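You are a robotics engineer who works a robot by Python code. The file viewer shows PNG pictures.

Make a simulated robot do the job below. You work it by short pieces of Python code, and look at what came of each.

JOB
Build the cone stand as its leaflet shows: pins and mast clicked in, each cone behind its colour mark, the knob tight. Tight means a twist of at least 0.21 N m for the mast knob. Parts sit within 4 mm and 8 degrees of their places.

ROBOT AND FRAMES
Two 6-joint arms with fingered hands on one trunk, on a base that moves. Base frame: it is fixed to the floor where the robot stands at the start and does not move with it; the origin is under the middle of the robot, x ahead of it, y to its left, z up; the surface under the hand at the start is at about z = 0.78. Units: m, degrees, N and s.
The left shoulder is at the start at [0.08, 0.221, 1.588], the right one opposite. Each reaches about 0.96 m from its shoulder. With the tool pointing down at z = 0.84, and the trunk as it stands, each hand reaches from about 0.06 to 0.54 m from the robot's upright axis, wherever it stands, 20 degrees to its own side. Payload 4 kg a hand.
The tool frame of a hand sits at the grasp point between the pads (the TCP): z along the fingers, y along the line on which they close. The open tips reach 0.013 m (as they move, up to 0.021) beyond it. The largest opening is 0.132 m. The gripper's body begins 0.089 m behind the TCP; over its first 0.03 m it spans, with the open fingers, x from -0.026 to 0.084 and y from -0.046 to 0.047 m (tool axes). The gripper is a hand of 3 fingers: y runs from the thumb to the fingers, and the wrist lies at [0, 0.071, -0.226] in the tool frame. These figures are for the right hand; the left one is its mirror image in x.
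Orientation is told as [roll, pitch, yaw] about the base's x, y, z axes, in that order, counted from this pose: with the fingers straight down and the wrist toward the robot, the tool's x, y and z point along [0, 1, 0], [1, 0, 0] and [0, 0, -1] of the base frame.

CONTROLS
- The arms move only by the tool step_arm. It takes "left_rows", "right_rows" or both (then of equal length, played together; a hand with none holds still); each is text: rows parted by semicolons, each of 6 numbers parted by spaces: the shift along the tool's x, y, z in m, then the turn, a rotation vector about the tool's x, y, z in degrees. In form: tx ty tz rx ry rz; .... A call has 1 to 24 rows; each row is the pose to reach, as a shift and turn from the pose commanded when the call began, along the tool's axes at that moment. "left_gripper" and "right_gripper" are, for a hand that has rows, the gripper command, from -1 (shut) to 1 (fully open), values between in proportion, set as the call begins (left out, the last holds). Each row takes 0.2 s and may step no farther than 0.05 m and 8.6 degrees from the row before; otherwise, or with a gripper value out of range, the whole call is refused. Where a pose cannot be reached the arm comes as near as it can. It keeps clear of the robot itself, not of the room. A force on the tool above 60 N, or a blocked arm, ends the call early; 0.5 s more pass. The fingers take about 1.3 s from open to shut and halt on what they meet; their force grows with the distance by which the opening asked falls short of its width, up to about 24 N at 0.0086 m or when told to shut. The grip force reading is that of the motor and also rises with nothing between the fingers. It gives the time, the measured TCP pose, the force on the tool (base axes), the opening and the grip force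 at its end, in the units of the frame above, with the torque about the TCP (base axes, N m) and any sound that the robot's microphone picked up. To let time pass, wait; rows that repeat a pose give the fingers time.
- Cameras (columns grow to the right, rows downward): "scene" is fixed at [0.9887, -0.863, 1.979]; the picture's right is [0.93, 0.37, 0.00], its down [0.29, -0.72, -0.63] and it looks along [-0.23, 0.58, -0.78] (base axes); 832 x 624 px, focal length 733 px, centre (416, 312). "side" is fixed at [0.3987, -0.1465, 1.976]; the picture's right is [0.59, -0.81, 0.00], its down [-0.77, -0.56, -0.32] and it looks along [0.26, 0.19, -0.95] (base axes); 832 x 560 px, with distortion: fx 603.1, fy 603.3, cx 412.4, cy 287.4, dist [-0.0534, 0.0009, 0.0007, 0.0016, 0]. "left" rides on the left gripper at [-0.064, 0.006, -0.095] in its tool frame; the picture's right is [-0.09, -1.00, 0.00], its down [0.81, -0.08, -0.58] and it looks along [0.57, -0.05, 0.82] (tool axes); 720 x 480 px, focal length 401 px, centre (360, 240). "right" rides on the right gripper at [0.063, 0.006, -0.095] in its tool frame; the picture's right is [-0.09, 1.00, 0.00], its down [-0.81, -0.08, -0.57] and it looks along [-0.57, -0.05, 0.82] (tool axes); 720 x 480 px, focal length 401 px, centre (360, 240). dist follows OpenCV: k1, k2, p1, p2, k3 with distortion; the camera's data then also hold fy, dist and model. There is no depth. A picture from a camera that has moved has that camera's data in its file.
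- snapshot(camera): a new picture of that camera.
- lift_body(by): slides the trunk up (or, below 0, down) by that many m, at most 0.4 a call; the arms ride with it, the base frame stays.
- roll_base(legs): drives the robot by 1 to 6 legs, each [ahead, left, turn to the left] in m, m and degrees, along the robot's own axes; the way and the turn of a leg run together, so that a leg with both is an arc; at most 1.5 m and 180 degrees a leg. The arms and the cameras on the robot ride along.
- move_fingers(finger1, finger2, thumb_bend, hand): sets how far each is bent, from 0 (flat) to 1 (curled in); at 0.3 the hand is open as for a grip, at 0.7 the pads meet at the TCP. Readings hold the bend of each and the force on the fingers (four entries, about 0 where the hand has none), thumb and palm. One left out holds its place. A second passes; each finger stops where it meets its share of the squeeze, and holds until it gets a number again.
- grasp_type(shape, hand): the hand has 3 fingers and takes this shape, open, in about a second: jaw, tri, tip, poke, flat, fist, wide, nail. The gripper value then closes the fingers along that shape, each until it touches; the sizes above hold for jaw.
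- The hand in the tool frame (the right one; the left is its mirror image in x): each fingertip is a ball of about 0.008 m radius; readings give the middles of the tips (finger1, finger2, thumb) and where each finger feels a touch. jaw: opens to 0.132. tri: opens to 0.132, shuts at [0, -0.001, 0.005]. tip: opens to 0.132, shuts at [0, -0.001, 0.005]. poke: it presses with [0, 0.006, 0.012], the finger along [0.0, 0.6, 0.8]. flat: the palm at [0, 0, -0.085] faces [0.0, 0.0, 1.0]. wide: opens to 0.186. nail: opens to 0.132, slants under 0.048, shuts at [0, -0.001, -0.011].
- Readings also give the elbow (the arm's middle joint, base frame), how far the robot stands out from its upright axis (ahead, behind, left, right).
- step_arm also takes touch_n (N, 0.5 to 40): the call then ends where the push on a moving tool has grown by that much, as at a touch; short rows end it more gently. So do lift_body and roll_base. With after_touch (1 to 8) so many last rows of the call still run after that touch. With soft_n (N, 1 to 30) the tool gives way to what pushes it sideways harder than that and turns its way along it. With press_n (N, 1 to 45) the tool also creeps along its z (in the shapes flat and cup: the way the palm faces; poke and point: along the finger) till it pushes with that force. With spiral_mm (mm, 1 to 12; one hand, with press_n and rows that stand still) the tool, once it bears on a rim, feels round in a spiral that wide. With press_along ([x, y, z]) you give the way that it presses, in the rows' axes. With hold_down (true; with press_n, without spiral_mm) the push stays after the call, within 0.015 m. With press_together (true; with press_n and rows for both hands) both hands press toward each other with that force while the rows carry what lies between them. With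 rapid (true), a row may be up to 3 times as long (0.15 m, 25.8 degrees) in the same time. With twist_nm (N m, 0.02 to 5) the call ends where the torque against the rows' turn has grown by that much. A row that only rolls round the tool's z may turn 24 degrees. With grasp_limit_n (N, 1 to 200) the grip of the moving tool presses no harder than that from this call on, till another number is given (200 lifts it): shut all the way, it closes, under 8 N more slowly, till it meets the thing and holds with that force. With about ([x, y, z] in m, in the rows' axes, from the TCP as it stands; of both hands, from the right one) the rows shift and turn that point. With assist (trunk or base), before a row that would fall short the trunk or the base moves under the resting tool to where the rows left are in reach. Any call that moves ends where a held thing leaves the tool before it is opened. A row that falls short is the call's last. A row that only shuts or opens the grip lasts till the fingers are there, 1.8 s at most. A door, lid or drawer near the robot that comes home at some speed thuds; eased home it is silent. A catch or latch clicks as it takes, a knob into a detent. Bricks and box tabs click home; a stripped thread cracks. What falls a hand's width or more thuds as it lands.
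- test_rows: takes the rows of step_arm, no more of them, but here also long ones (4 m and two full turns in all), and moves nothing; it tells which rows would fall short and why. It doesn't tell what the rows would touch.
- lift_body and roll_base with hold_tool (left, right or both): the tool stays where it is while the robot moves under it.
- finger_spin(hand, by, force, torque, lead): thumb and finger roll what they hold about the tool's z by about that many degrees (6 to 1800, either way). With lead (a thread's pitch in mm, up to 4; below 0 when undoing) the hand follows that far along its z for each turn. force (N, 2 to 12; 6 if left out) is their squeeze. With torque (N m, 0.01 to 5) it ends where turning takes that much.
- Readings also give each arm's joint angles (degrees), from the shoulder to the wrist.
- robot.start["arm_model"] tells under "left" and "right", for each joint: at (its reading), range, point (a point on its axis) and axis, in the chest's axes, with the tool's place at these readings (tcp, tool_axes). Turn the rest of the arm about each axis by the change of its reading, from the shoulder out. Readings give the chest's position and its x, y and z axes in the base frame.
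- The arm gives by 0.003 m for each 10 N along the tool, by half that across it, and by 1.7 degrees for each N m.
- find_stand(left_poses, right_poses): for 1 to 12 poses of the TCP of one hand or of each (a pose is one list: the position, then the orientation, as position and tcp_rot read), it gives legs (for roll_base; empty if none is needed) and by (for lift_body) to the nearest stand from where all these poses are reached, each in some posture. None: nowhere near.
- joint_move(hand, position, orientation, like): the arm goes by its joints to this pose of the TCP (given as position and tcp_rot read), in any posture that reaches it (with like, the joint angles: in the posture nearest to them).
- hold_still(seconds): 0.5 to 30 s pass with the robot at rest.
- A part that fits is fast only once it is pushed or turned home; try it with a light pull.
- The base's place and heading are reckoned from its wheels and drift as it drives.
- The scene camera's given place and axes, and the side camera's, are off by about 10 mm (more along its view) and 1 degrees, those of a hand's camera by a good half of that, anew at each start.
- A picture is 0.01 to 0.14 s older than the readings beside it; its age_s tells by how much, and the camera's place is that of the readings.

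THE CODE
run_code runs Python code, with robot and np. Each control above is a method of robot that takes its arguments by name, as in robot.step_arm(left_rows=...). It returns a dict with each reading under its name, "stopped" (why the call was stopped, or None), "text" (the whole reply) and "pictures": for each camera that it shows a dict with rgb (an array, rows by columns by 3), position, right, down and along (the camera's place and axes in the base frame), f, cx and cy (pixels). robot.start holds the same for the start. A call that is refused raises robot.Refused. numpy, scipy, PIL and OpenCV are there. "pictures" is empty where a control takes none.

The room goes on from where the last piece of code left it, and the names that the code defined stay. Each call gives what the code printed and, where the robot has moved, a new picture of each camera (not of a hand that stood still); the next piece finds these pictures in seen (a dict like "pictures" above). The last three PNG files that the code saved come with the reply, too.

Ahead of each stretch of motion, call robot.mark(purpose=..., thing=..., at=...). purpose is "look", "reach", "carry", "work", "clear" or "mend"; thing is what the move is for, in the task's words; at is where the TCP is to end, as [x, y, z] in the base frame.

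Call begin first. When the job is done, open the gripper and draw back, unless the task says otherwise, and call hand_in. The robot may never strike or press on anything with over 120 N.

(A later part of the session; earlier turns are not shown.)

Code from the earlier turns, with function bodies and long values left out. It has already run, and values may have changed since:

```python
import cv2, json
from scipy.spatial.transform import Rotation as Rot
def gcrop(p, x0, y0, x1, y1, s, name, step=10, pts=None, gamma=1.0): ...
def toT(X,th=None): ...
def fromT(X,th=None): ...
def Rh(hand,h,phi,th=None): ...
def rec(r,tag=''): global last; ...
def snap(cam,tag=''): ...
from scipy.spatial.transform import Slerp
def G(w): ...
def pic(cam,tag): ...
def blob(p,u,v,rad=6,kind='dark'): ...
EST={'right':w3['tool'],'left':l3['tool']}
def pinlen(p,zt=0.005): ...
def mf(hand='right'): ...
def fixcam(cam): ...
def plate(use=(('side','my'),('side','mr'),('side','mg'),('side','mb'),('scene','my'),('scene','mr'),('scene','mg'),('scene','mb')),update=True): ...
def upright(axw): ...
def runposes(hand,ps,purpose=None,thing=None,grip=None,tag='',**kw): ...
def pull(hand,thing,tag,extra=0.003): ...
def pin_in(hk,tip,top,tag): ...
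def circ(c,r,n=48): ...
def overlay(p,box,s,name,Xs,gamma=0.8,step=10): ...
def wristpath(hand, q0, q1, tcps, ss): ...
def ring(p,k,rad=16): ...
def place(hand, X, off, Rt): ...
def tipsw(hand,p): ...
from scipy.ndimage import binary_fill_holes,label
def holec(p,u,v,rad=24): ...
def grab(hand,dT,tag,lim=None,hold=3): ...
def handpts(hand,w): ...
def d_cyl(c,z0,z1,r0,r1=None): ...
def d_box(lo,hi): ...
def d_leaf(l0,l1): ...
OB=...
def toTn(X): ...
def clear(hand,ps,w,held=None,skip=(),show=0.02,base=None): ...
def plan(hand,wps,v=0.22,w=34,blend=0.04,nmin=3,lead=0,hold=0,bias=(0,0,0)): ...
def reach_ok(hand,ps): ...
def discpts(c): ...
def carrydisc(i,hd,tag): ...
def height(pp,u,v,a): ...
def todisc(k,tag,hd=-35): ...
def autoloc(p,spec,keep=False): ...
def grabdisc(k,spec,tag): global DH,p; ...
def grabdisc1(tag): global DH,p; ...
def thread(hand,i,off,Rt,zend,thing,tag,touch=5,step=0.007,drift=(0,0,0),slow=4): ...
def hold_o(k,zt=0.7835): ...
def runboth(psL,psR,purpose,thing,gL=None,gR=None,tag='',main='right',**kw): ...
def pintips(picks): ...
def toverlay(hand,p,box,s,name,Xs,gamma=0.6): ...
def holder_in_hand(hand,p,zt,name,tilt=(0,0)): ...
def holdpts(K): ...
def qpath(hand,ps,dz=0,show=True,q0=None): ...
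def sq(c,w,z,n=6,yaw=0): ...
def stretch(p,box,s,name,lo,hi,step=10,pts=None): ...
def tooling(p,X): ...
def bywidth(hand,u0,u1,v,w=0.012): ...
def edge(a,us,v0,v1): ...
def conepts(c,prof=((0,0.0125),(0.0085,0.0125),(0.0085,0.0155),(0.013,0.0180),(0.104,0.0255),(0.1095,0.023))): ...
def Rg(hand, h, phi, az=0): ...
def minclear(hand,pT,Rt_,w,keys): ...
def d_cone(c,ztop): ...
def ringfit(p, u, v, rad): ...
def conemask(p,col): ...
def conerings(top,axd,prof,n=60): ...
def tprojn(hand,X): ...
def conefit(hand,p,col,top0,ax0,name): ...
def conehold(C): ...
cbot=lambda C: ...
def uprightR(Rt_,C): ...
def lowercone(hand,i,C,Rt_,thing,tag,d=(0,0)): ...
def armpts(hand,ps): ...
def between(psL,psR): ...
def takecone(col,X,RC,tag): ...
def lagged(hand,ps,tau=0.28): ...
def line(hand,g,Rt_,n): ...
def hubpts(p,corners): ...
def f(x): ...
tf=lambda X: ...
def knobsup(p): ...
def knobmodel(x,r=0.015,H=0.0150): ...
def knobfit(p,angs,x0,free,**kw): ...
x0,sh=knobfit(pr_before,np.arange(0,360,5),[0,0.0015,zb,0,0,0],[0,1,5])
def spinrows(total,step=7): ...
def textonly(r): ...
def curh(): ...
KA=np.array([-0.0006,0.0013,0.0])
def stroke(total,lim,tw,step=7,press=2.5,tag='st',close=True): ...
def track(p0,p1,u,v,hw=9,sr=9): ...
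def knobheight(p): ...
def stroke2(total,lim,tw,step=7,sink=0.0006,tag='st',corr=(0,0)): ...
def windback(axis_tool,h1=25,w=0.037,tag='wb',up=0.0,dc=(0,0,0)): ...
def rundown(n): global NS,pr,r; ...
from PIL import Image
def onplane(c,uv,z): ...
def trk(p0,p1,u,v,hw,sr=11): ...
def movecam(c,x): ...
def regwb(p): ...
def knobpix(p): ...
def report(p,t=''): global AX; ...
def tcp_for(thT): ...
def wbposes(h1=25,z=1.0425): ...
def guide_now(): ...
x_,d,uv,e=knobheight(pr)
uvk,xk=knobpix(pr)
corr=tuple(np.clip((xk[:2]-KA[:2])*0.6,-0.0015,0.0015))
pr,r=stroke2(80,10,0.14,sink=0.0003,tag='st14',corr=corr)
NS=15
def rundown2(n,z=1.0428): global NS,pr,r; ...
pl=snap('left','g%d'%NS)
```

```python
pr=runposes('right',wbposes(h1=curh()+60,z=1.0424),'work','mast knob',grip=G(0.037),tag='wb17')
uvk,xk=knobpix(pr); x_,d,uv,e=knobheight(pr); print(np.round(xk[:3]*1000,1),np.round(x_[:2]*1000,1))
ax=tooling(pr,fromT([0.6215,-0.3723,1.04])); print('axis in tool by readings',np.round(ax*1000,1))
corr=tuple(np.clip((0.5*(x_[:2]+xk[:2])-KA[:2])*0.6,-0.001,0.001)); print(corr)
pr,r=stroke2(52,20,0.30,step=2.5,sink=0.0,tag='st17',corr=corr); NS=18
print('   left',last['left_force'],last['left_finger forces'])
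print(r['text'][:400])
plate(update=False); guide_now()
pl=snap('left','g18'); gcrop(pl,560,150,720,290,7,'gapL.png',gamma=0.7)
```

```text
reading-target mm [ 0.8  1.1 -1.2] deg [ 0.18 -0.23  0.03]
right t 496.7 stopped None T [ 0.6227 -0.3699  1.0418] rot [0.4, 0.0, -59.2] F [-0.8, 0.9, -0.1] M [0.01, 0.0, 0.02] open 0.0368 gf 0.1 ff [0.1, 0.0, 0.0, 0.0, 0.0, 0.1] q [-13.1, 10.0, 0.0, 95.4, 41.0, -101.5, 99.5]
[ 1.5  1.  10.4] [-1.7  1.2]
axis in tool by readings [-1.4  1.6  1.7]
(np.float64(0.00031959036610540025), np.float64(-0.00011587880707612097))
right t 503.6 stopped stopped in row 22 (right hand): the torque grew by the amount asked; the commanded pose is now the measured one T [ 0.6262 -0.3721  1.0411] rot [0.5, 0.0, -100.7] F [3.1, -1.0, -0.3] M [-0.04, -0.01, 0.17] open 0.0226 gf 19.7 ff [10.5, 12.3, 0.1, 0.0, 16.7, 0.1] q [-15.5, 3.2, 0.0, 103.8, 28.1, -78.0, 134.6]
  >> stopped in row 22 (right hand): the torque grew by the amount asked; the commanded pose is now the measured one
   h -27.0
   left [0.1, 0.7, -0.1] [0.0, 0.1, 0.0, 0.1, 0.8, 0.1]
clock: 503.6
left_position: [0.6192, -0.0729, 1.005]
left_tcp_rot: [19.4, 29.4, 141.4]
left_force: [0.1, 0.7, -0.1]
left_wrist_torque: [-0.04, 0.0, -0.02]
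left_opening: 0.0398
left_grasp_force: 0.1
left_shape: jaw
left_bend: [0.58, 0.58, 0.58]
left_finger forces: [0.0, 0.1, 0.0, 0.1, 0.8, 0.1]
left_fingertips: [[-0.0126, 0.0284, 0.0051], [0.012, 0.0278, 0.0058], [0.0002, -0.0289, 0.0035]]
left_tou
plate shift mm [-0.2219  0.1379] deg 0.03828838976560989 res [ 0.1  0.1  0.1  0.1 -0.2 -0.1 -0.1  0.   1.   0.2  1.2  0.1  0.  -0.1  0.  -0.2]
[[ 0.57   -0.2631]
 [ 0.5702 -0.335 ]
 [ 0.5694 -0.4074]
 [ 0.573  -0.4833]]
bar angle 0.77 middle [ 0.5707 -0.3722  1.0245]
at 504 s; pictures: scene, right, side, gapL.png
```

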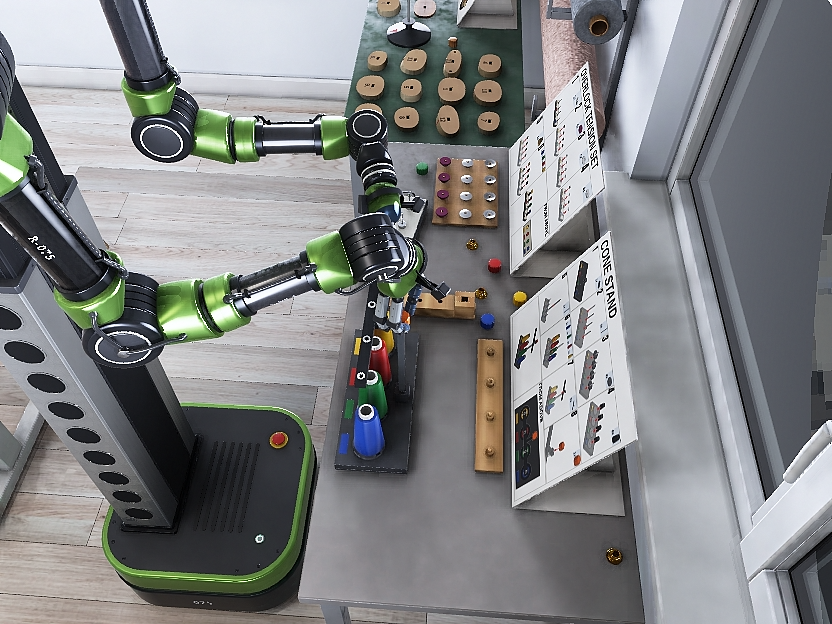

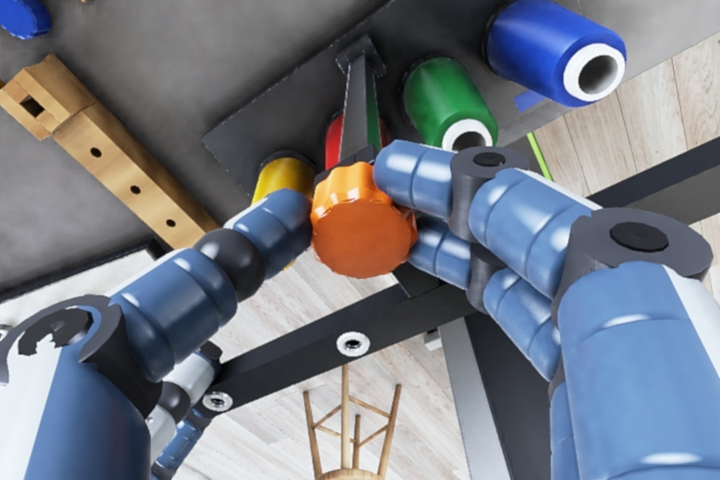

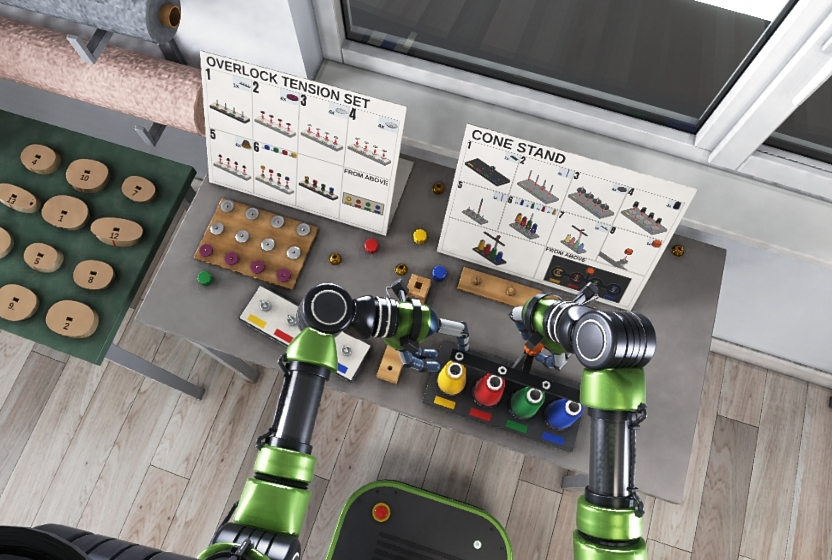

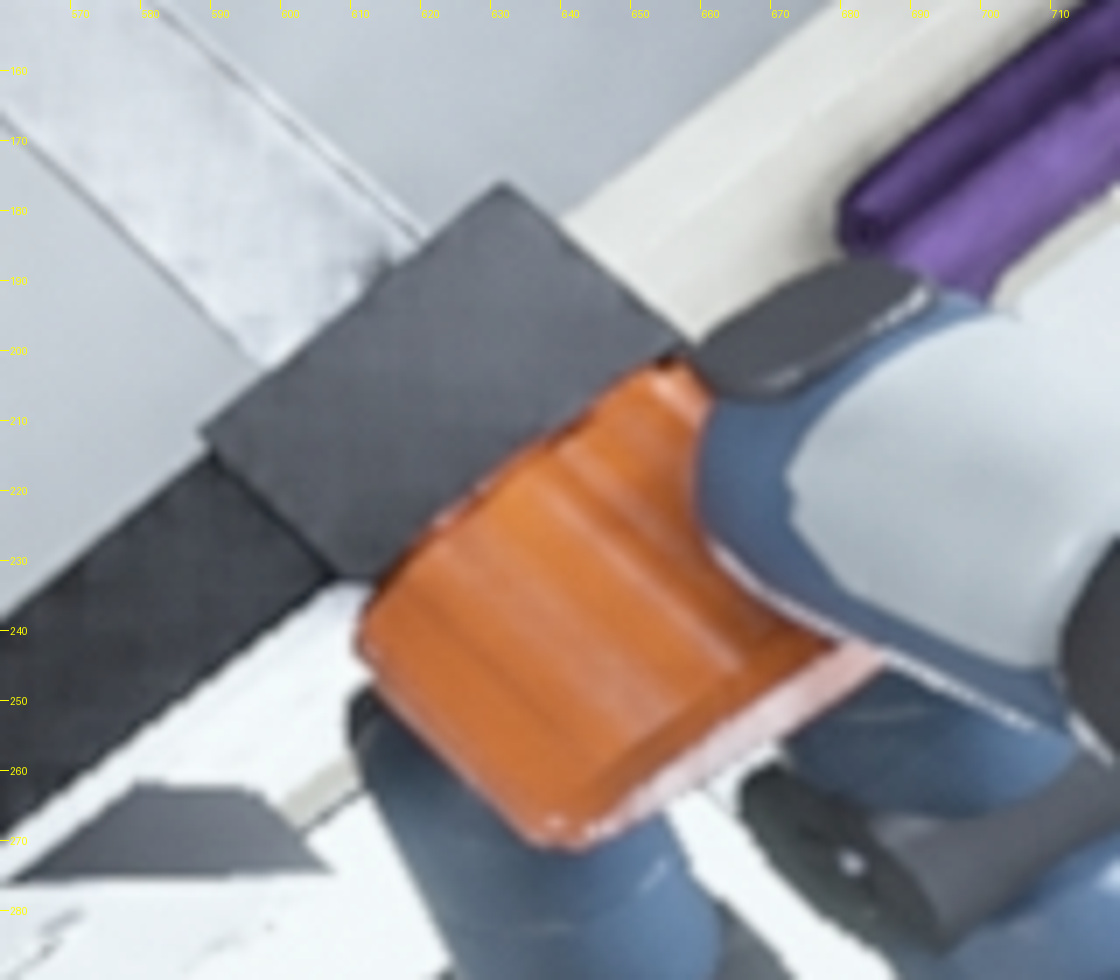

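```python
print(last['text'])
ims=[np.array(gcrop(pic('right',t),280,120,460,300,4,None,gamma=0.9)) for t in ('st16','wb17','st17')]
Image.fromarray(np.hstack(ims)).save('k3.png')
for t in ('wb16','st16','wb17','st17'):
    p=pic('right',t); x=toT(p['tool'][1][:,0]); print(t,'h',np.degrees(np.arctan2(x[1],x[0])).round(1))
```

```text
clock: 503.6
left_position: [0.6192, -0.0729, 1.005]
left_tcp_rot: [19.4, 29.4, 141.4]
left_force: [0.1, 0.7, -0.1]
left_wrist_torque: [-0.04, 0.0, -0.02]
left_opening: 0.0398
left_grasp_force: 0.1
left_shape: jaw
left_bend: [0.58, 0.58, 0.58]
left_finger forces: [0.0, 0.1, 0.0, 0.1, 0.8, 0.1]
left_fingertips: [[-0.0126, 0.0284, 0.0051], [0.012, 0.0278, 0.0058], [0.0002, -0.0289, 0.0035]]
left_touch: [-, -, [0.0065, -0.024, 0.004]]
left_joint angles: [6.1, -6.3, 0.0, 95.7, 71.5, -78.0, 110.9]
left_elbow: [0.217, -0.0453, 1.1995]
right_position: [0.7055, -0.1813, 1.0411]
right_tcp_rot: [0.5, 0.0, -100.7]
right_force: [3.1, -1.0, -0.3]
right_wrist_torque: [-0.04, -0.01, 0.17]
right_opening: 0.0226
right_grasp_force: 19.7
right_shape: tip
right_bend: [0.67, 0.63, 0.63]
right_finger forces: [10.5, 12.3, 0.1, 0.0, 16.7, 0.1]
right_fingertips: [[0.0124, 0.0144, 0.0036], [-0.0122, 0.0194, 0.0054], [-0.0001, -0.0178, 0.0028]]
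right_touch: [[0.0076, 0.0112, 0.0037], [-0.0091, 0.0162, 0.0047], [-0.0011, -0.0124, 0.0029]]
right_joint angles: [-15.5, 3.2, 0.0, 103.8, 28.1, -78.0, 134.6]
right_elbow: [0.4013, -0.4356, 1.2048]
right joints allow a turn about the tool's z of: [30.0, -60.0]
trunk travel left (down, up): [-0.829, 0.011]
robot x, y, heading: [0.212, -0.2838, 17.1]
stands out: [0.58, 0.29, 0.316, 0.309]
chest position: [0.2148, -0.2797, 1.5775]
chest axes: [[0.9547, 0.2975, -0.0026], [-0.2975, 0.9547, -0.0001], [0.0025, 0.0009, 1.0]]
stopped in row 22 (right hand): the torque grew by the amount asked; the commanded pose is now the measured one
wb16 h 24.7
st16 h -45.6
wb17 h 14.4
st17 h -27.0
at 504 s; pictures: none, as the robot has not moved
```

```python
import os
Image.fromarray(np.hstack(ims)).resize((1620,540)).save('knob_three.png'); print(os.getcwd())
def lobes(p):
    # fit the knob's outline for its place in the tool and the phase of its lobes
    q_=dict(p); a=p['rgb'].copy(); a[:143]=0; a[:165,:312]=0; q_['rgb']=a
    return q_
for t,z in (('wb17',0.0140),):
    x,_=knobfit(lobes(pic('right',t)),np.r_[np.arange(-40,200,5),np.arange(240,320,5)],[-0.001,0.001,z,0,0,0],[0,1,2,5],r=sh[0],H=sh[1])
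```

```text
/workdir/runs/start0
rms 5.11 [ 1.53  0.98 10.39] [ 0.   0.  -2.4] []
at 504 s; pictures: knob_three.png
```

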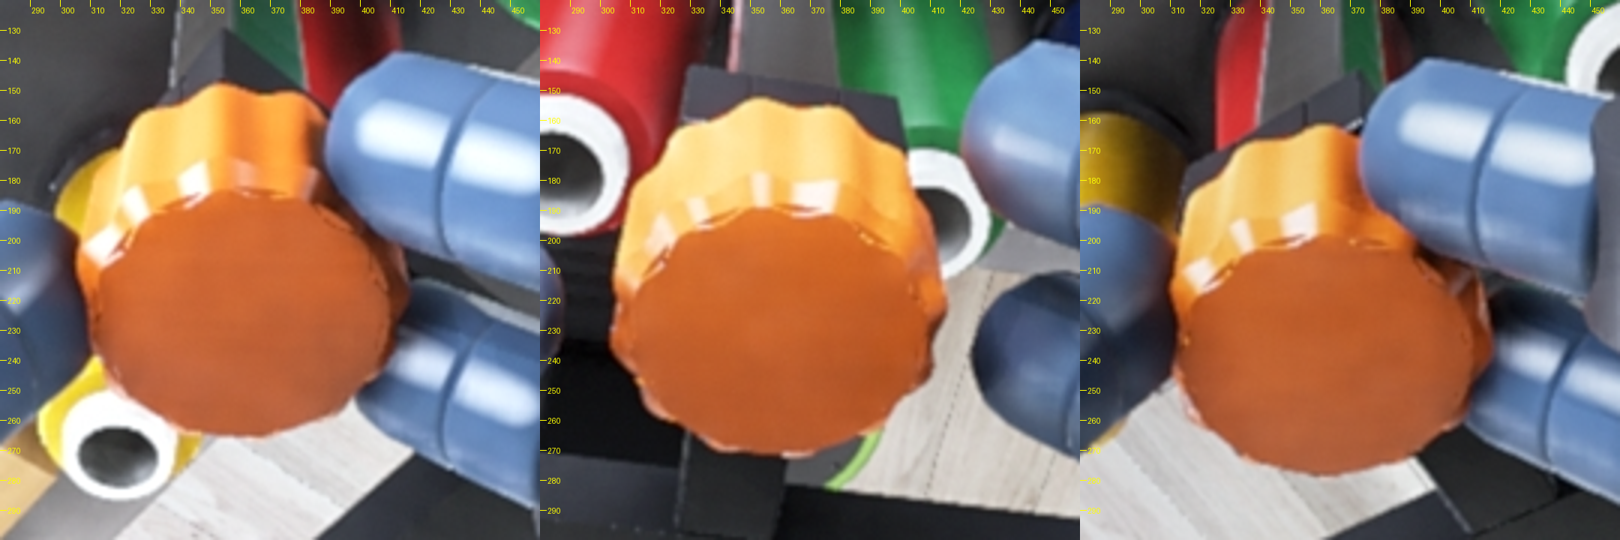

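```python
def knobsup(p):
    a=p['rgb'].astype(float)+1; r_,g_,b_=a[...,0],a[...,1],a[...,2]
    s_=np.minimum(np.minimum(r_-b_-45,(r_-g_)*2-20),(g_-b_)*2-36); s_[:140]=-50; s_[:,:296]=-50; s_[290:]=-50; s_[:,430:]=-50
    m=cv2.resize(s_,None,fx=4,fy=4,interpolation=cv2.INTER_LINEAR)>0; m=binary_fill_holes(m)
    m=cv2.morphologyEx(m.astype(np.uint8),cv2.MORPH_OPEN,np.ones((9,9),np.uint8))>0
    lb,n=label(m); m=lb==lb[230*4,360*4]
    return (np.argwhere(m)[:,::-1]+0.5)/4
def kfit(p,z,angs=np.r_[np.arange(-40,200,5),np.arange(240,320,5)]):
    return knobfit(p,angs,[-0.001,0.001,z,0,0,0],[0,1,5],r=sh[0],H=sh[1])[0]
for t in ('wb14','wb15','wb16','wb17'):
    p=pic('right',t); z=toT(p['tool'][0])[2]-1.0290; x=kfit(p,z); print(t,'axis',np.round(toT(p['tool'][0]+p['tool'][1]@x[:3]),4))
tp,Rt_=EST['right']; h0=curh(); h1=h0+23
R1=Rh('right',h1,0); AXT=np.array([0.6215,-0.3723,1.0424]); K1=np.array([0.0008,0.0013,0])
p1=fromT(AXT)-R1@K1
sl=Slerp([0,1],Rot.from_matrix([Rt_,R1]))
ps=[(tp,Rt_),(tp,Rt_)]+[(tp+(p1-tp)*s,sl(s).as_matrix()) for s in (0.25,0.55,0.85,1.0)]
print(np.round(toT(p1)-toT(tp),4))
pr=runposes('right',ps,'work','mast knob',grip=G(0.039),tag='wb18')
x=kfit(pr,toT(EST['right'][0])[2]-1.0290); print('axis by readings',np.round(tooling(pr,fromT(AXT))*1000,1))
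print('   left',last['left_force'],last['left_finger forces'])
gcrop(pr,280,120,460,300,5,'knob18.png'); guide_now();
```

```text
rms 0.68 [ 1.11  1.23 13.84] [ 0.   0.  -0.9] []
wb14 axis [ 0.6229 -0.3712  1.029 ]
rms 0.55 [-0.17  1.18 13.39] [ 0.   0.  16.5] []
wb15 axis [ 0.6221 -0.3723  1.029 ]
rms 1.05 [ 0.59  1.5  14.24] [0.  0.  2.7] []
wb16 axis [ 0.6226 -0.3714  1.029 ]
rms 0.71 [-0.38  1.27 12.66] [ 0.   0.  -3.1] []
wb17 axis [ 0.6225 -0.3717  1.029 ]
[-0.0054  0.0017  0.0005]
   reading-target mm [-1.   0.8  0.9] deg [ 0.1  -0.14 -0.23]
right t 506.3 stopped None T [ 0.6197 -0.3701  1.0428] rot [0.1, 0.1, -77.9] F [-0.3, -0.4, -0.1] M [-0.03, -0.05, 0.04] open 0.0383 gf 0.1 ff [0.1, 0.0, 0.0, 0.0, 0.0, 0.0] q [-13.8, 6.4, 0.0, 100.2, 37.5, -90.8, 114.8]
rms 0.95 [ 2.9   2.12 13.92] [ 0.   0.  27.1] []
axis by readings [1.4 1.7 0.5]
   left [0.4, 0.2, 0.0] [0.1, 0.0, 0.0, 0.0, 0.6, 0.0]
[[ 0.5694 -0.2637]
 [ 0.5698 -0.3357]
 [ 0.5699 -0.408 ]
 [ 0.5704 -0.48  ]]
bar angle 0.26 middle [ 0.5699 -0.3719  1.0245]
at 506 s; pictures: scene, right, side, knob18.png
```

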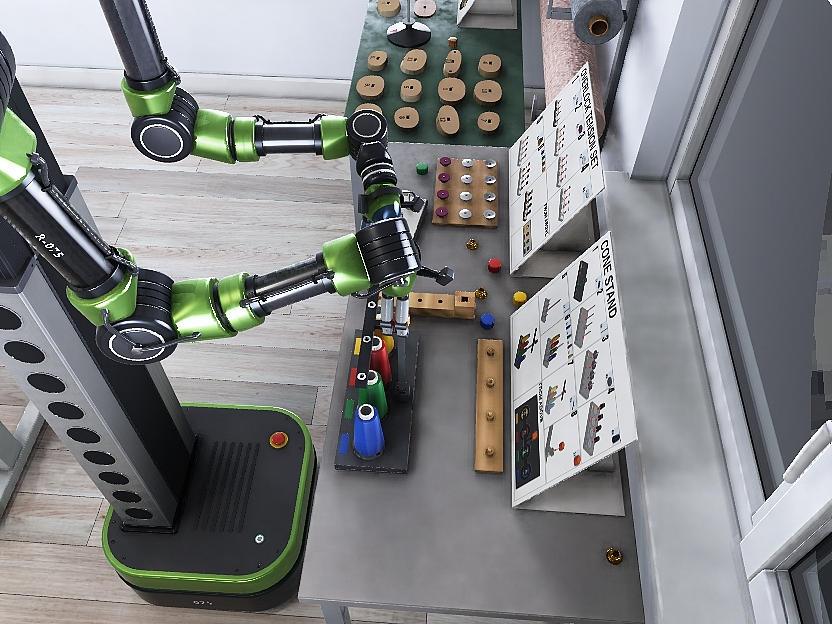

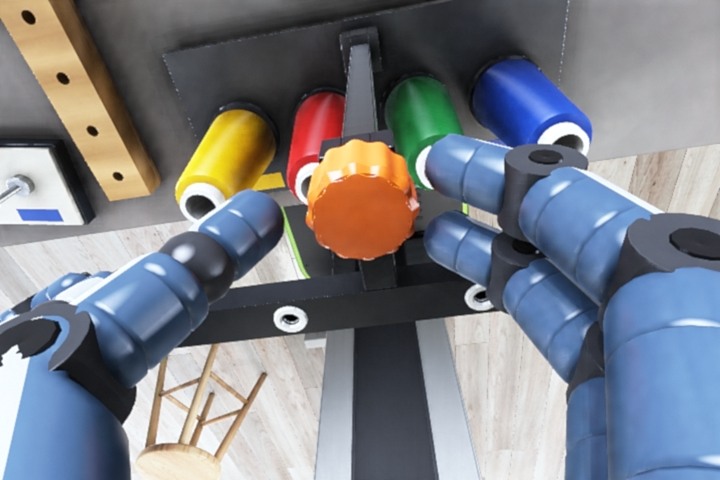

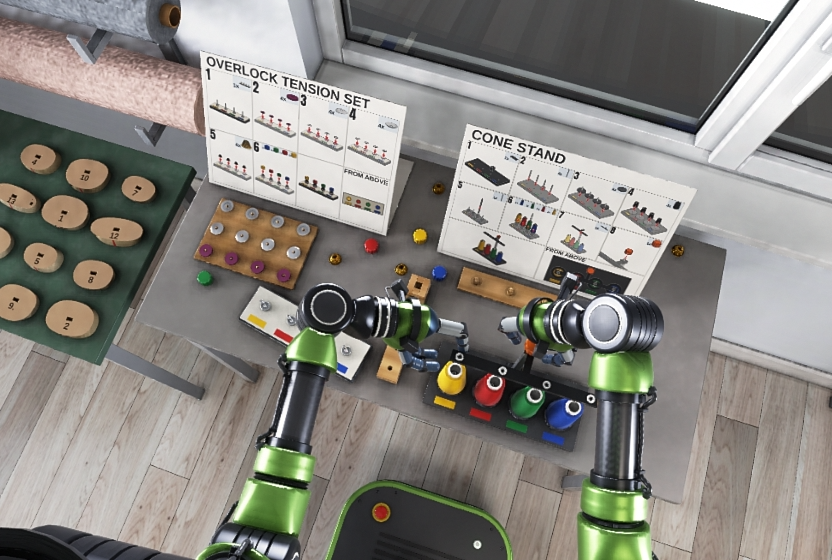

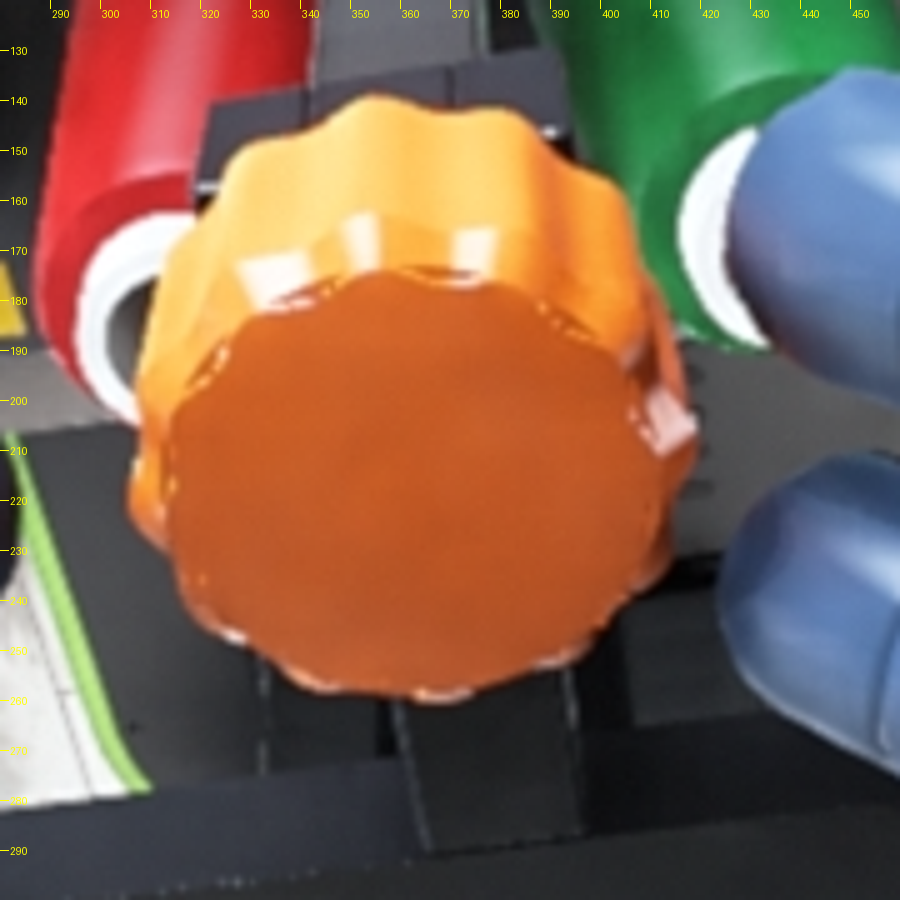

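```python
robot.mark(purpose='work',thing='mast knob',at=[float(v) for v in EST['right'][0]])
KA=np.array([0.0011,0.0014,0.0])
pr,r=stroke2(46,24,0.37,step=2.2,sink=0.0,tag='st18',corr=(0.0012,0.0005)); NS=19
print('   left',last['left_force'],last['left_finger forces'],last['right_fingertips'])
plate(update=False); guide_now()
gcrop(pr,280,120,460,300,5,'knob19.png')
pl=snap('left','g19'); gcrop(pl,560,150,720,290,7,'gapL19.png',gamma=0.7)
```

```text
right t 509.9 stopped stopped in row 11 (right hand): the torque grew by the amount asked; the commanded pose is now the measured one T [ 0.6213 -0.3699  1.0406] rot [0.0, -0.4, -92.3] F [-0.3, -1.5, -0.5] M [-0.06, -0.02, 0.24] open 0.0221 gf 23.9 ff [18.8, 11.4, 0.1, 0.1, 23.8, 0.1] q [-15.1, 4.4, 0.0, 102.5, 31.9, -82.9, 127.5]
  >> stopped in row 11 (right hand): the torque grew by the amount asked; the commanded pose is now the measured one
   h -18.6
   left [1.5, 0.5, 0.2] [0.1, 0.0, 0.0, 0.0, 1.5, 0.0] [[0.0122, 0.0196, 0.0056], [-0.0122, 0.0166, 0.0056], [0.0, -0.0178, 0.0028]]
plate shift mm [-0.2193  0.1562] deg 0.033929946004031396 res [ 0.1  0.1  0.1  0.1 -0.2 -0.1 -0.   0.   1.   0.2  1.2  0.1  0.  -0.1  0.  -0.2]
[[ 0.5703 -0.2632]
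 [ 0.5703 -0.335 ]
 [ 0.5696 -0.4075]
 [ 0.5756 -0.4806]]
bar angle 1.39 middle [ 0.5715 -0.3716  1.0245]
at 510 s; pictures: scene, right, side, knob19.png, gapL19.png
```

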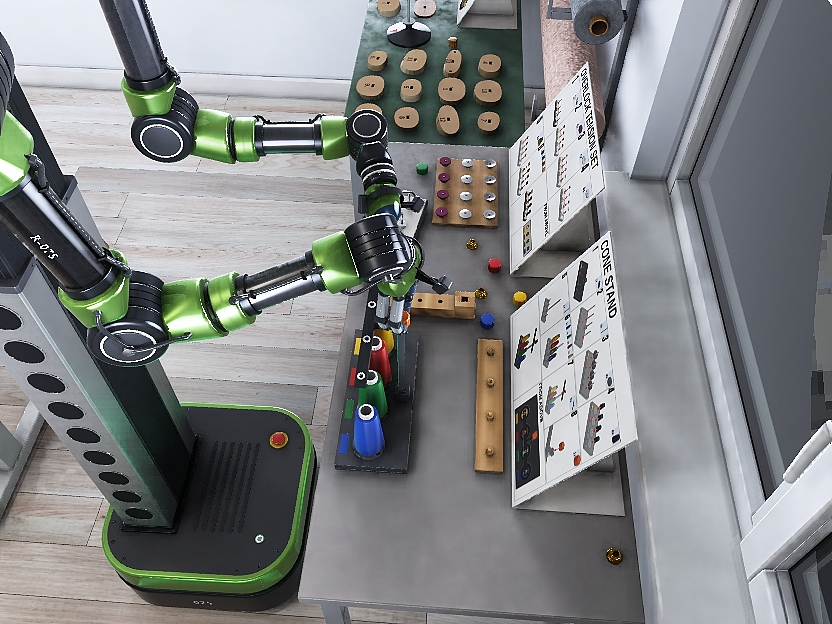

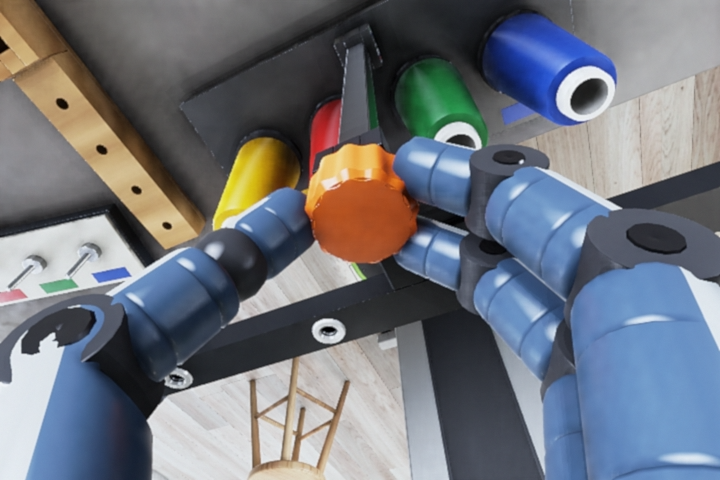

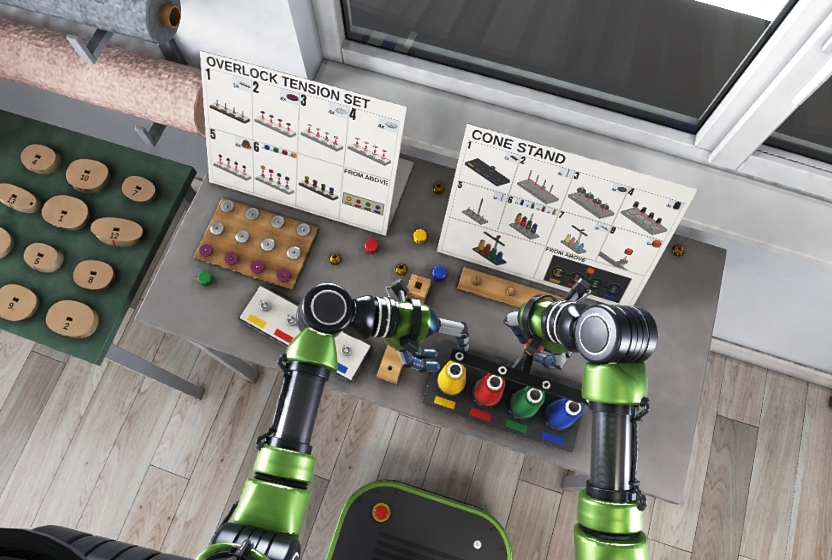

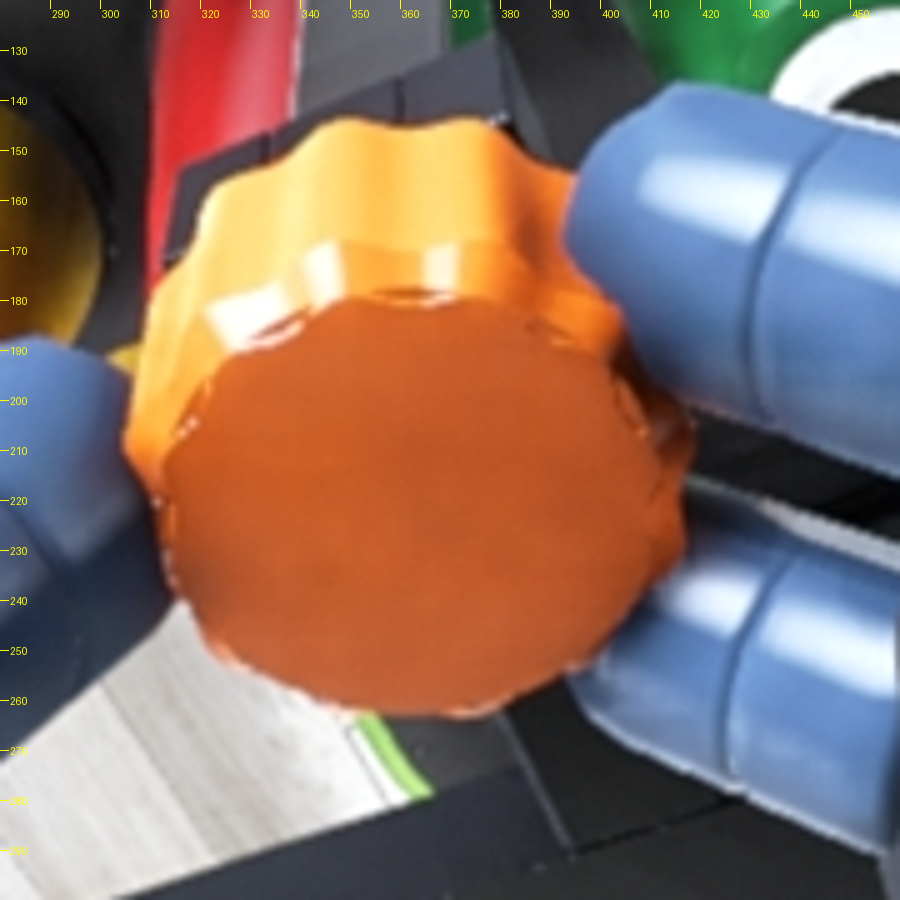

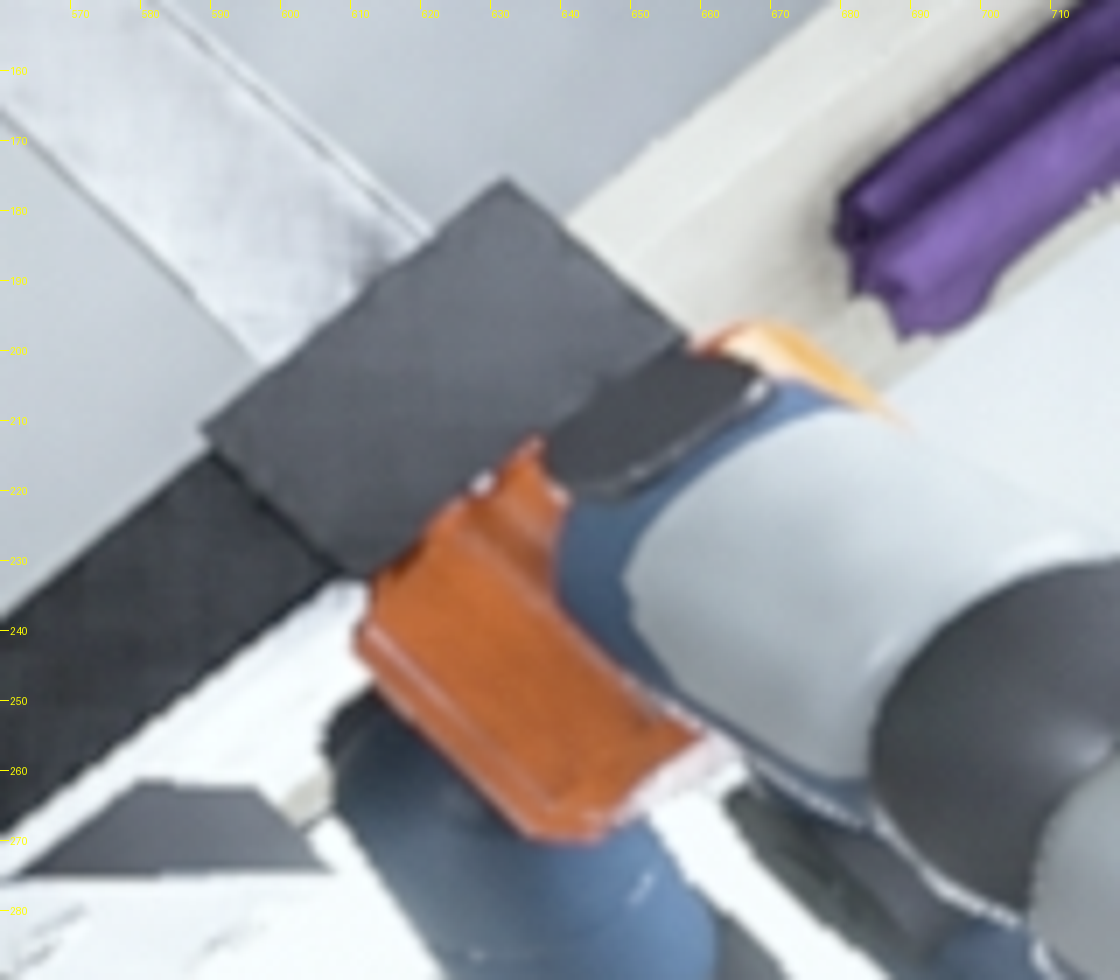

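```python
tp,Rt_=EST['right']
pr=runposes('right',[(tp,Rt_),(tp,Rt_),(tp+[0,0,0.001],Rt_)],'clear','mast knob',grip=G(0.048),tag='rel')
print('   left',last['left_force'],last['left_finger forces'],last.get('left_touch'),last['left_wrist_torque'])
guide_now()
x=kfit(pr,toT(EST['right'][0])[2]-1.0290); 
for t in ('wb17','wb18','rel'):
    p=pic('right',t); xx=toT(p['tool'][1][:,0]); h=np.degrees(np.arctan2(xx[1],xx[0])); x=kfit(p,toT(p['tool'][0])[2]-1.0290); print(t,'h',h.round(1),'knob angle cw mod 30',((np.degrees(x[5])-h)%30).round(1))
gcrop(pr,280,120,460,300,5,'knob20.png')
```

```text
reading-target mm [ 0.1  0.2 -0.7] deg [ 0.12  0.04 -0.4 ]
right t 511.6 stopped None T [ 0.6215 -0.3697  1.041 ] rot [-0.1, -0.3, -92.7] F [-0.4, 0.3, 0.9] M [0.02, -0.03, -0.01] open 0.0483 gf 0.0 ff [0.0, 0.0, 0.1, 0.1, 0.0, 0.0] q [-15.1, 4.4, 0.0, 102.5, 31.9, -82.6, 127.8]
   left [1.1, 0.5, 0.0] [0.0, 0.0, 0.0, 0.0, 0.7, 0.0] [None, None, [0.0073, -0.0246, 0.0044]] [0.02, 0.03, 0.01]
[[ 0.5694 -0.2635]
 [ 0.57   -0.3356]
 [ 0.5697 -0.4076]
 [ 0.5761 -0.4809]]
bar angle 1.78 middle [ 0.5713 -0.3719  1.0245]
rms 2.56 [ 2.48  2.   12.82] [ 0.   0.  19.4] []
rms 0.71 [-0.38  1.27 12.66] [ 0.   0.  -3.1] []
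wb17 h 14.4 knob angle cw mod 30 12.5
rms 0.95 [ 2.9   2.12 13.92] [ 0.   0.  27.1] []
wb18 h -4.2 knob angle cw mod 30 1.4
rms 2.56 [ 2.48  2.   12.82] [ 0.   0.  19.4] []
rel h -19.0 knob angle cw mod 30 8.4
at 512 s; pictures: scene, right, side, knob20.png
```

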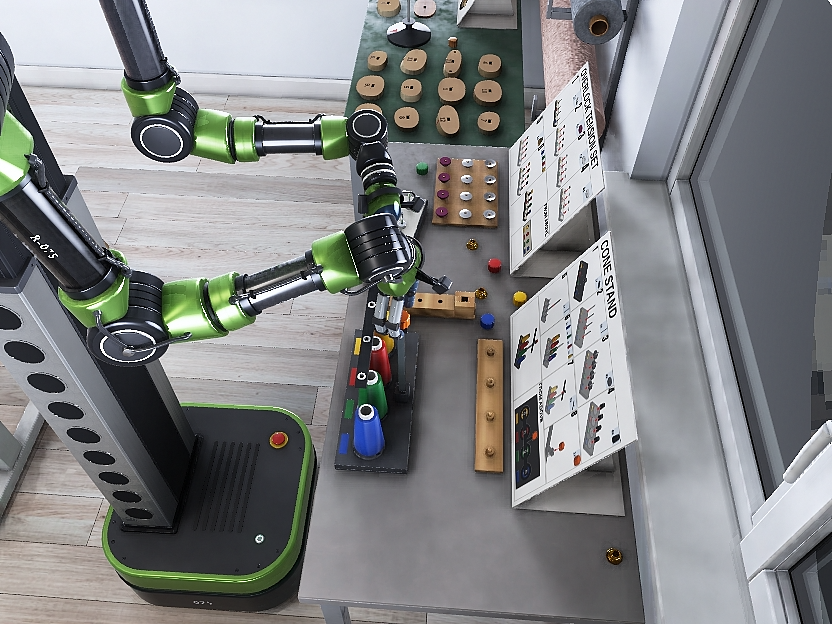

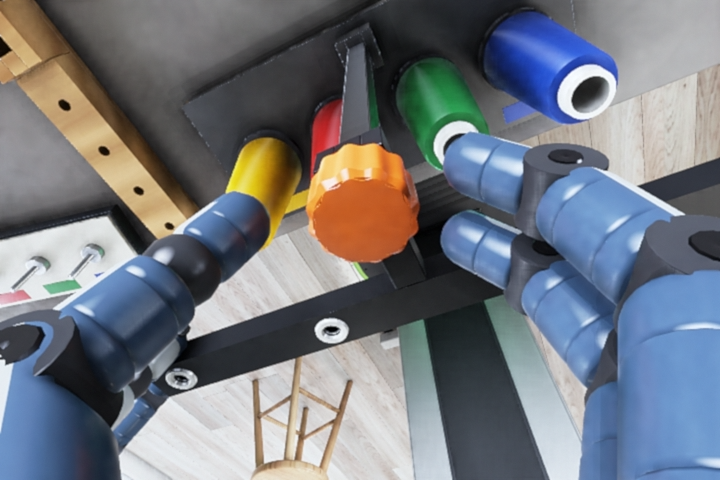

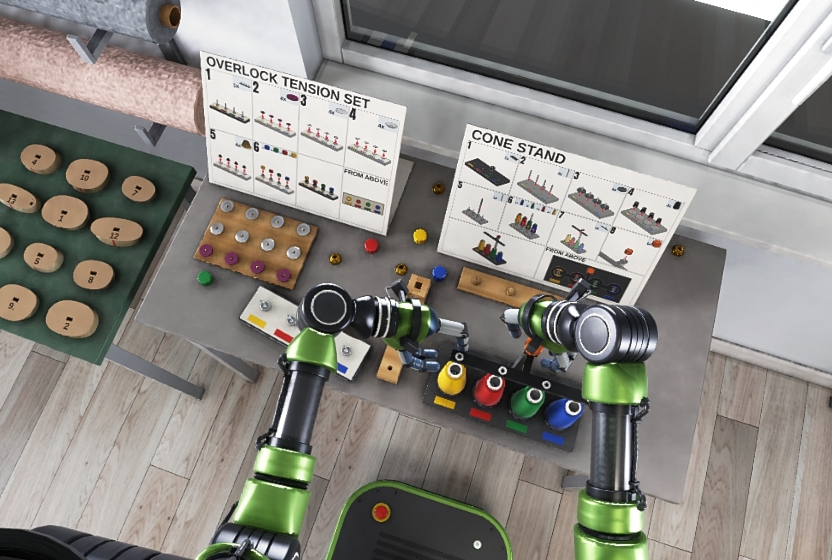

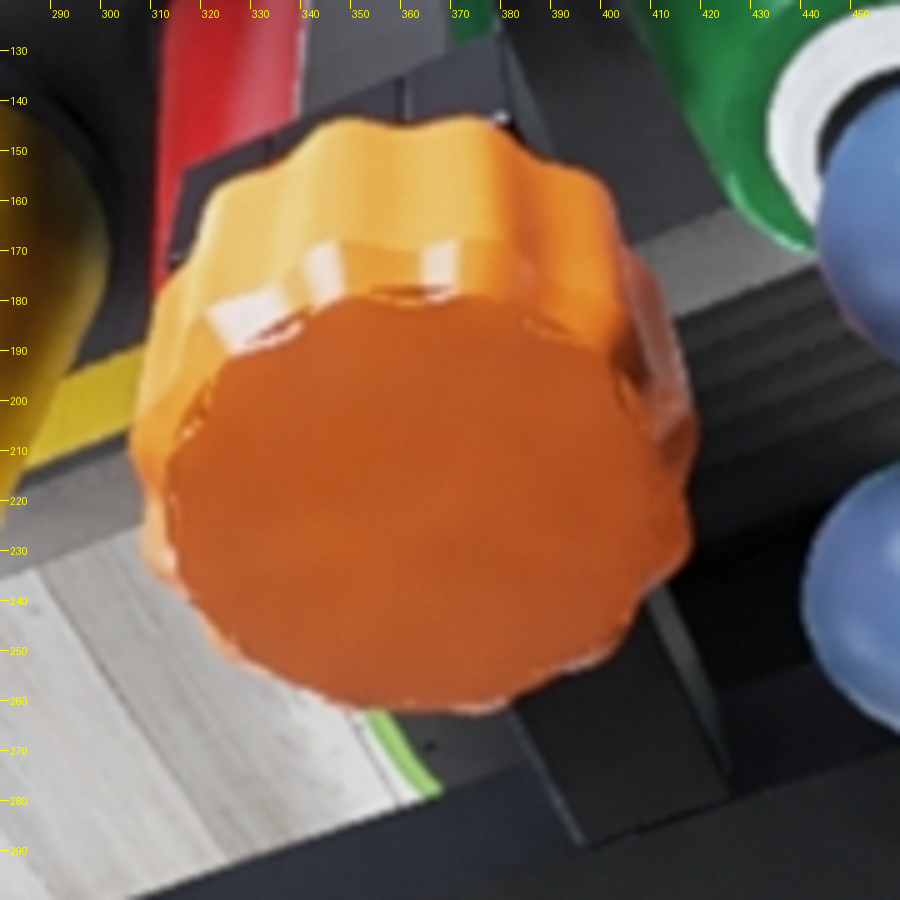

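```python
OB['guide']=d_box([0.561,-0.492,1.012],[0.578,-0.252,1.0255]); OB['knob']=d_box([0.6064,-0.3874,1.027],[0.6366,-0.3572,1.043])
tl,Rl=EST['left']; tl=toT(tl); tr_,Rr=EST['right']; tr_=toT(tr_)
psL=plan('left',[(tl+[0.014,0.004,0.003],Rl),(tl+[0.016,0.06,0.04],Rl),((0.57,-0.06,1.10),Rg('left',15,25,-90))],v=0.17,blend=[0.008,0.04])
psR=plan('right',[(tr_+[0,0,0.065],Rr),((0.60,-0.62,1.12),Rh('right',-10,0))],v=0.18,blend=0.03)
n=max(len(psL),len(psR)); psL=psL+[psL[-1]]*(n-len(psL)); psR=psR+[psR[-1]]*(n-len(psR))
print(n); clear('left',psL[1:],0.04,show=0.04,base=psL[0]); mR=clear('right',psR,0.048,show=0.04,skip=('mast','hub','guide')); between(psL,psR)
print([np.round(toT(p[0])-tl,3) for p in psL[:5]])
pl,pr=runboth(psL,psR,'clear','cone stand',tag='end')
```

```text
12
clearance mm (row): {'guide': (np.float64(13.4), np.float64(0.2))}
clearance mm (row): {'knob': (np.float64(2.4), np.float64(0.2))}
arm gap mm [55, 72, 102, 148, 201, 257, 310, 358, 383, 390, 393, 395]
[array([0.012, 0.005, 0.004]), array([0.015, 0.023, 0.015]), array([0.015, 0.045, 0.03 ]), array([0.014, 0.072, 0.044]), array([0.01 , 0.1  , 0.057])]
right hand would fall short: row 11, 12 (row 11: joint 5 at its end (1 is at the shoulder); short by 0.017 m and 1.0 degrees; no clear posture reaches the last pose from here; it does with the base -0.1 m ahead and 0.0 to the left; it does with the tool turned by [12.0, -9.0, 0.0] degrees about the base axes; with assist the robot looks for a place from which the rows are in reach)
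left fingertips at the last pose, as now bent (base frame): [[0.561, 0.129, 1.083], [0.54, 0.117, 1.085], [0.579, 0.08, 1.109]]
right fingertips at the last pose, as now bent (base frame): [[0.765, -0.457, 1.115], [0.741, -0.46, 1.115], [0.746, -0.395, 1.116]]
Traceback (most recent call last):
  File "code198", line 8, in <module>
    pl,pr=runboth(psL,psR,'clear','cone stand',tag='end')
          ~~~~~~~^^^^^^^^^^^^^^^^^^^^^^^^^^^^^^^^^^^^^^^^
  File "code72", line 8, in runboth
    if not t.startswith('every row'): print(t); raise RuntimeError('reach')
                                                ^^^^^^^^^^^^^^^^^^^^^^^^^^^
RuntimeError: reach
at 512 s; pictures: scene, side
```

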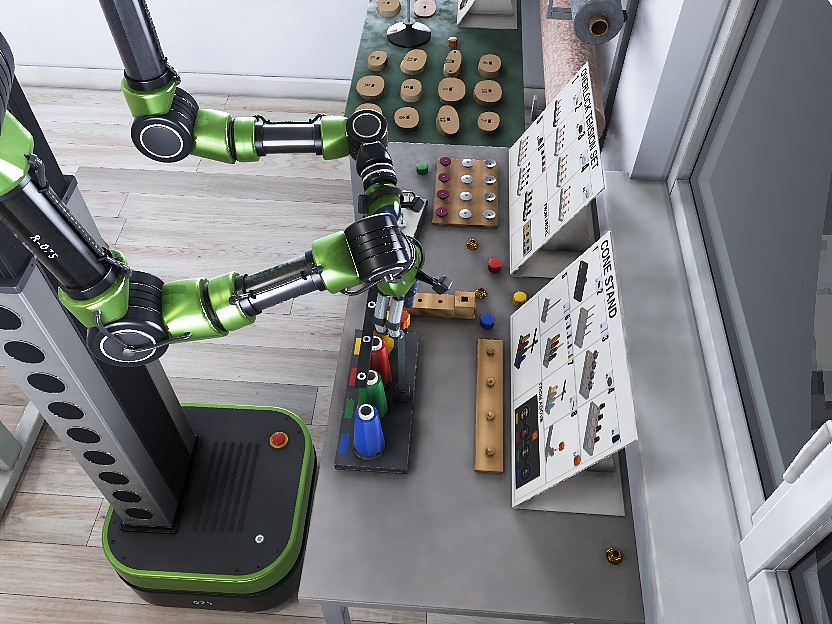

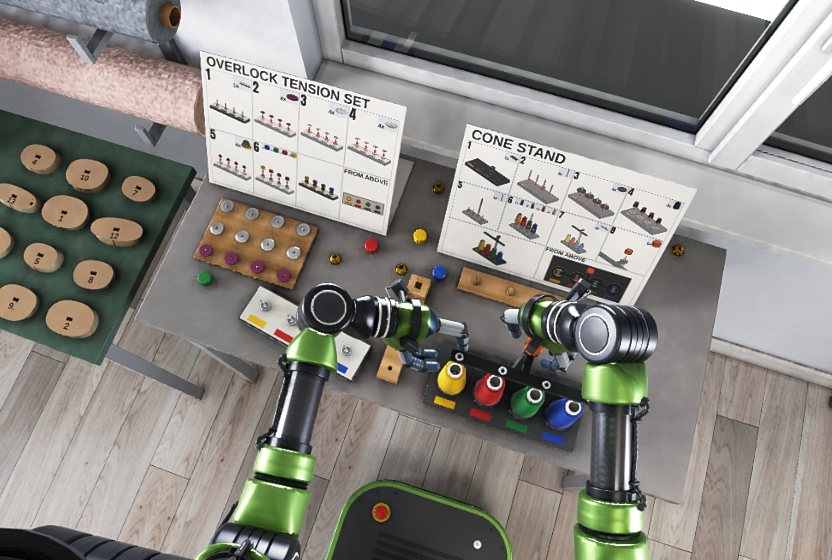

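```python
def dknob(X):
    q=np.c_[np.hypot(X[:,0]-0.6222,X[:,1]+0.3718)-0.0151,np.abs(X[:,2]-1.036)-0.0085]; return np.linalg.norm(np.maximum(q,0),axis=1)+np.minimum(q.max(1),0)
OB['knob']=dknob
psR=plan('right',[(tr_+[0,0,0.06],Rr),((0.58,-0.63,1.10),Rh('right',-20,25))],v=0.18,blend=0.025)
n=max(len(psL),len(psR)); psL=psL+[psL[-1]]*(n-len(psL)); psR=psR+[psR[-1]]*(n-len(psR))
mR=clear('right',psR,0.048,show=0.04); clear('right',psR[2:],0.048,show=0.06,base=psR[1]); between(psL,psR)
assert mR>2
pl,pr=runboth(psL,psR,'clear','cone stand',tag='end')
```

```text
clearance mm (row): {'mast': (np.float64(14.8), np.float64(0.2)), 'guide': (np.float64(18.9), np.float64(0.2)), 'hub': (np.float64(10.4), np.float64(0.2)), 'knob': (np.float64(8.7), np.float64(0.2))}
clearance mm (row): {'mast': (np.float64(41.1), np.float64(0.2)), 'guide': (np.float64(48.5), np.float64(0.2)), 'hub': (np.float64(45.1), np.float64(0.2)), 'knob': (np.float64(29.6), np.float64(0.2))}
arm gap mm [55, 73, 104, 151, 204, 260, 313, 362, 368, 365, 362, 359]
   reading-target mm [-0.1 -0.6  1. ] deg [ 0.13  0.04 -0.26]
left t 514.5 stopped None T [ 0.5704 -0.06    1.1021] rot [6.9, 24.0, 122.5] F [0.4, -0.1, 0.6] M [-0.02, 0.01, 0.03] open 0.0398 gf 0.1 ff [0.1, 0.0, 0.0, 0.0, 0.0, 0.0] q [29.1, 4.8, 0.0, 103.6, 69.6, -115.1, 106.1]
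   reading-target mm [-1.3 -0.2  2. ] deg [-0.14 -0.12  0.32]
right t 514.5 stopped None T [ 0.5789 -0.6302  1.1015] rot [25.2, -0.1, -93.4] F [-0.1, -0.1, 0.3] M [0.0, -0.02, -0.04] open 0.0483 gf 0.1 ff [0.0, 0.1, 0.1, 0.0, 0.0, 0.0] q [25.8, -12.9, 0.0, 126.8, 42.1, -92.1, 85.6]
at 514 s; pictures: scene, right, left, side
```

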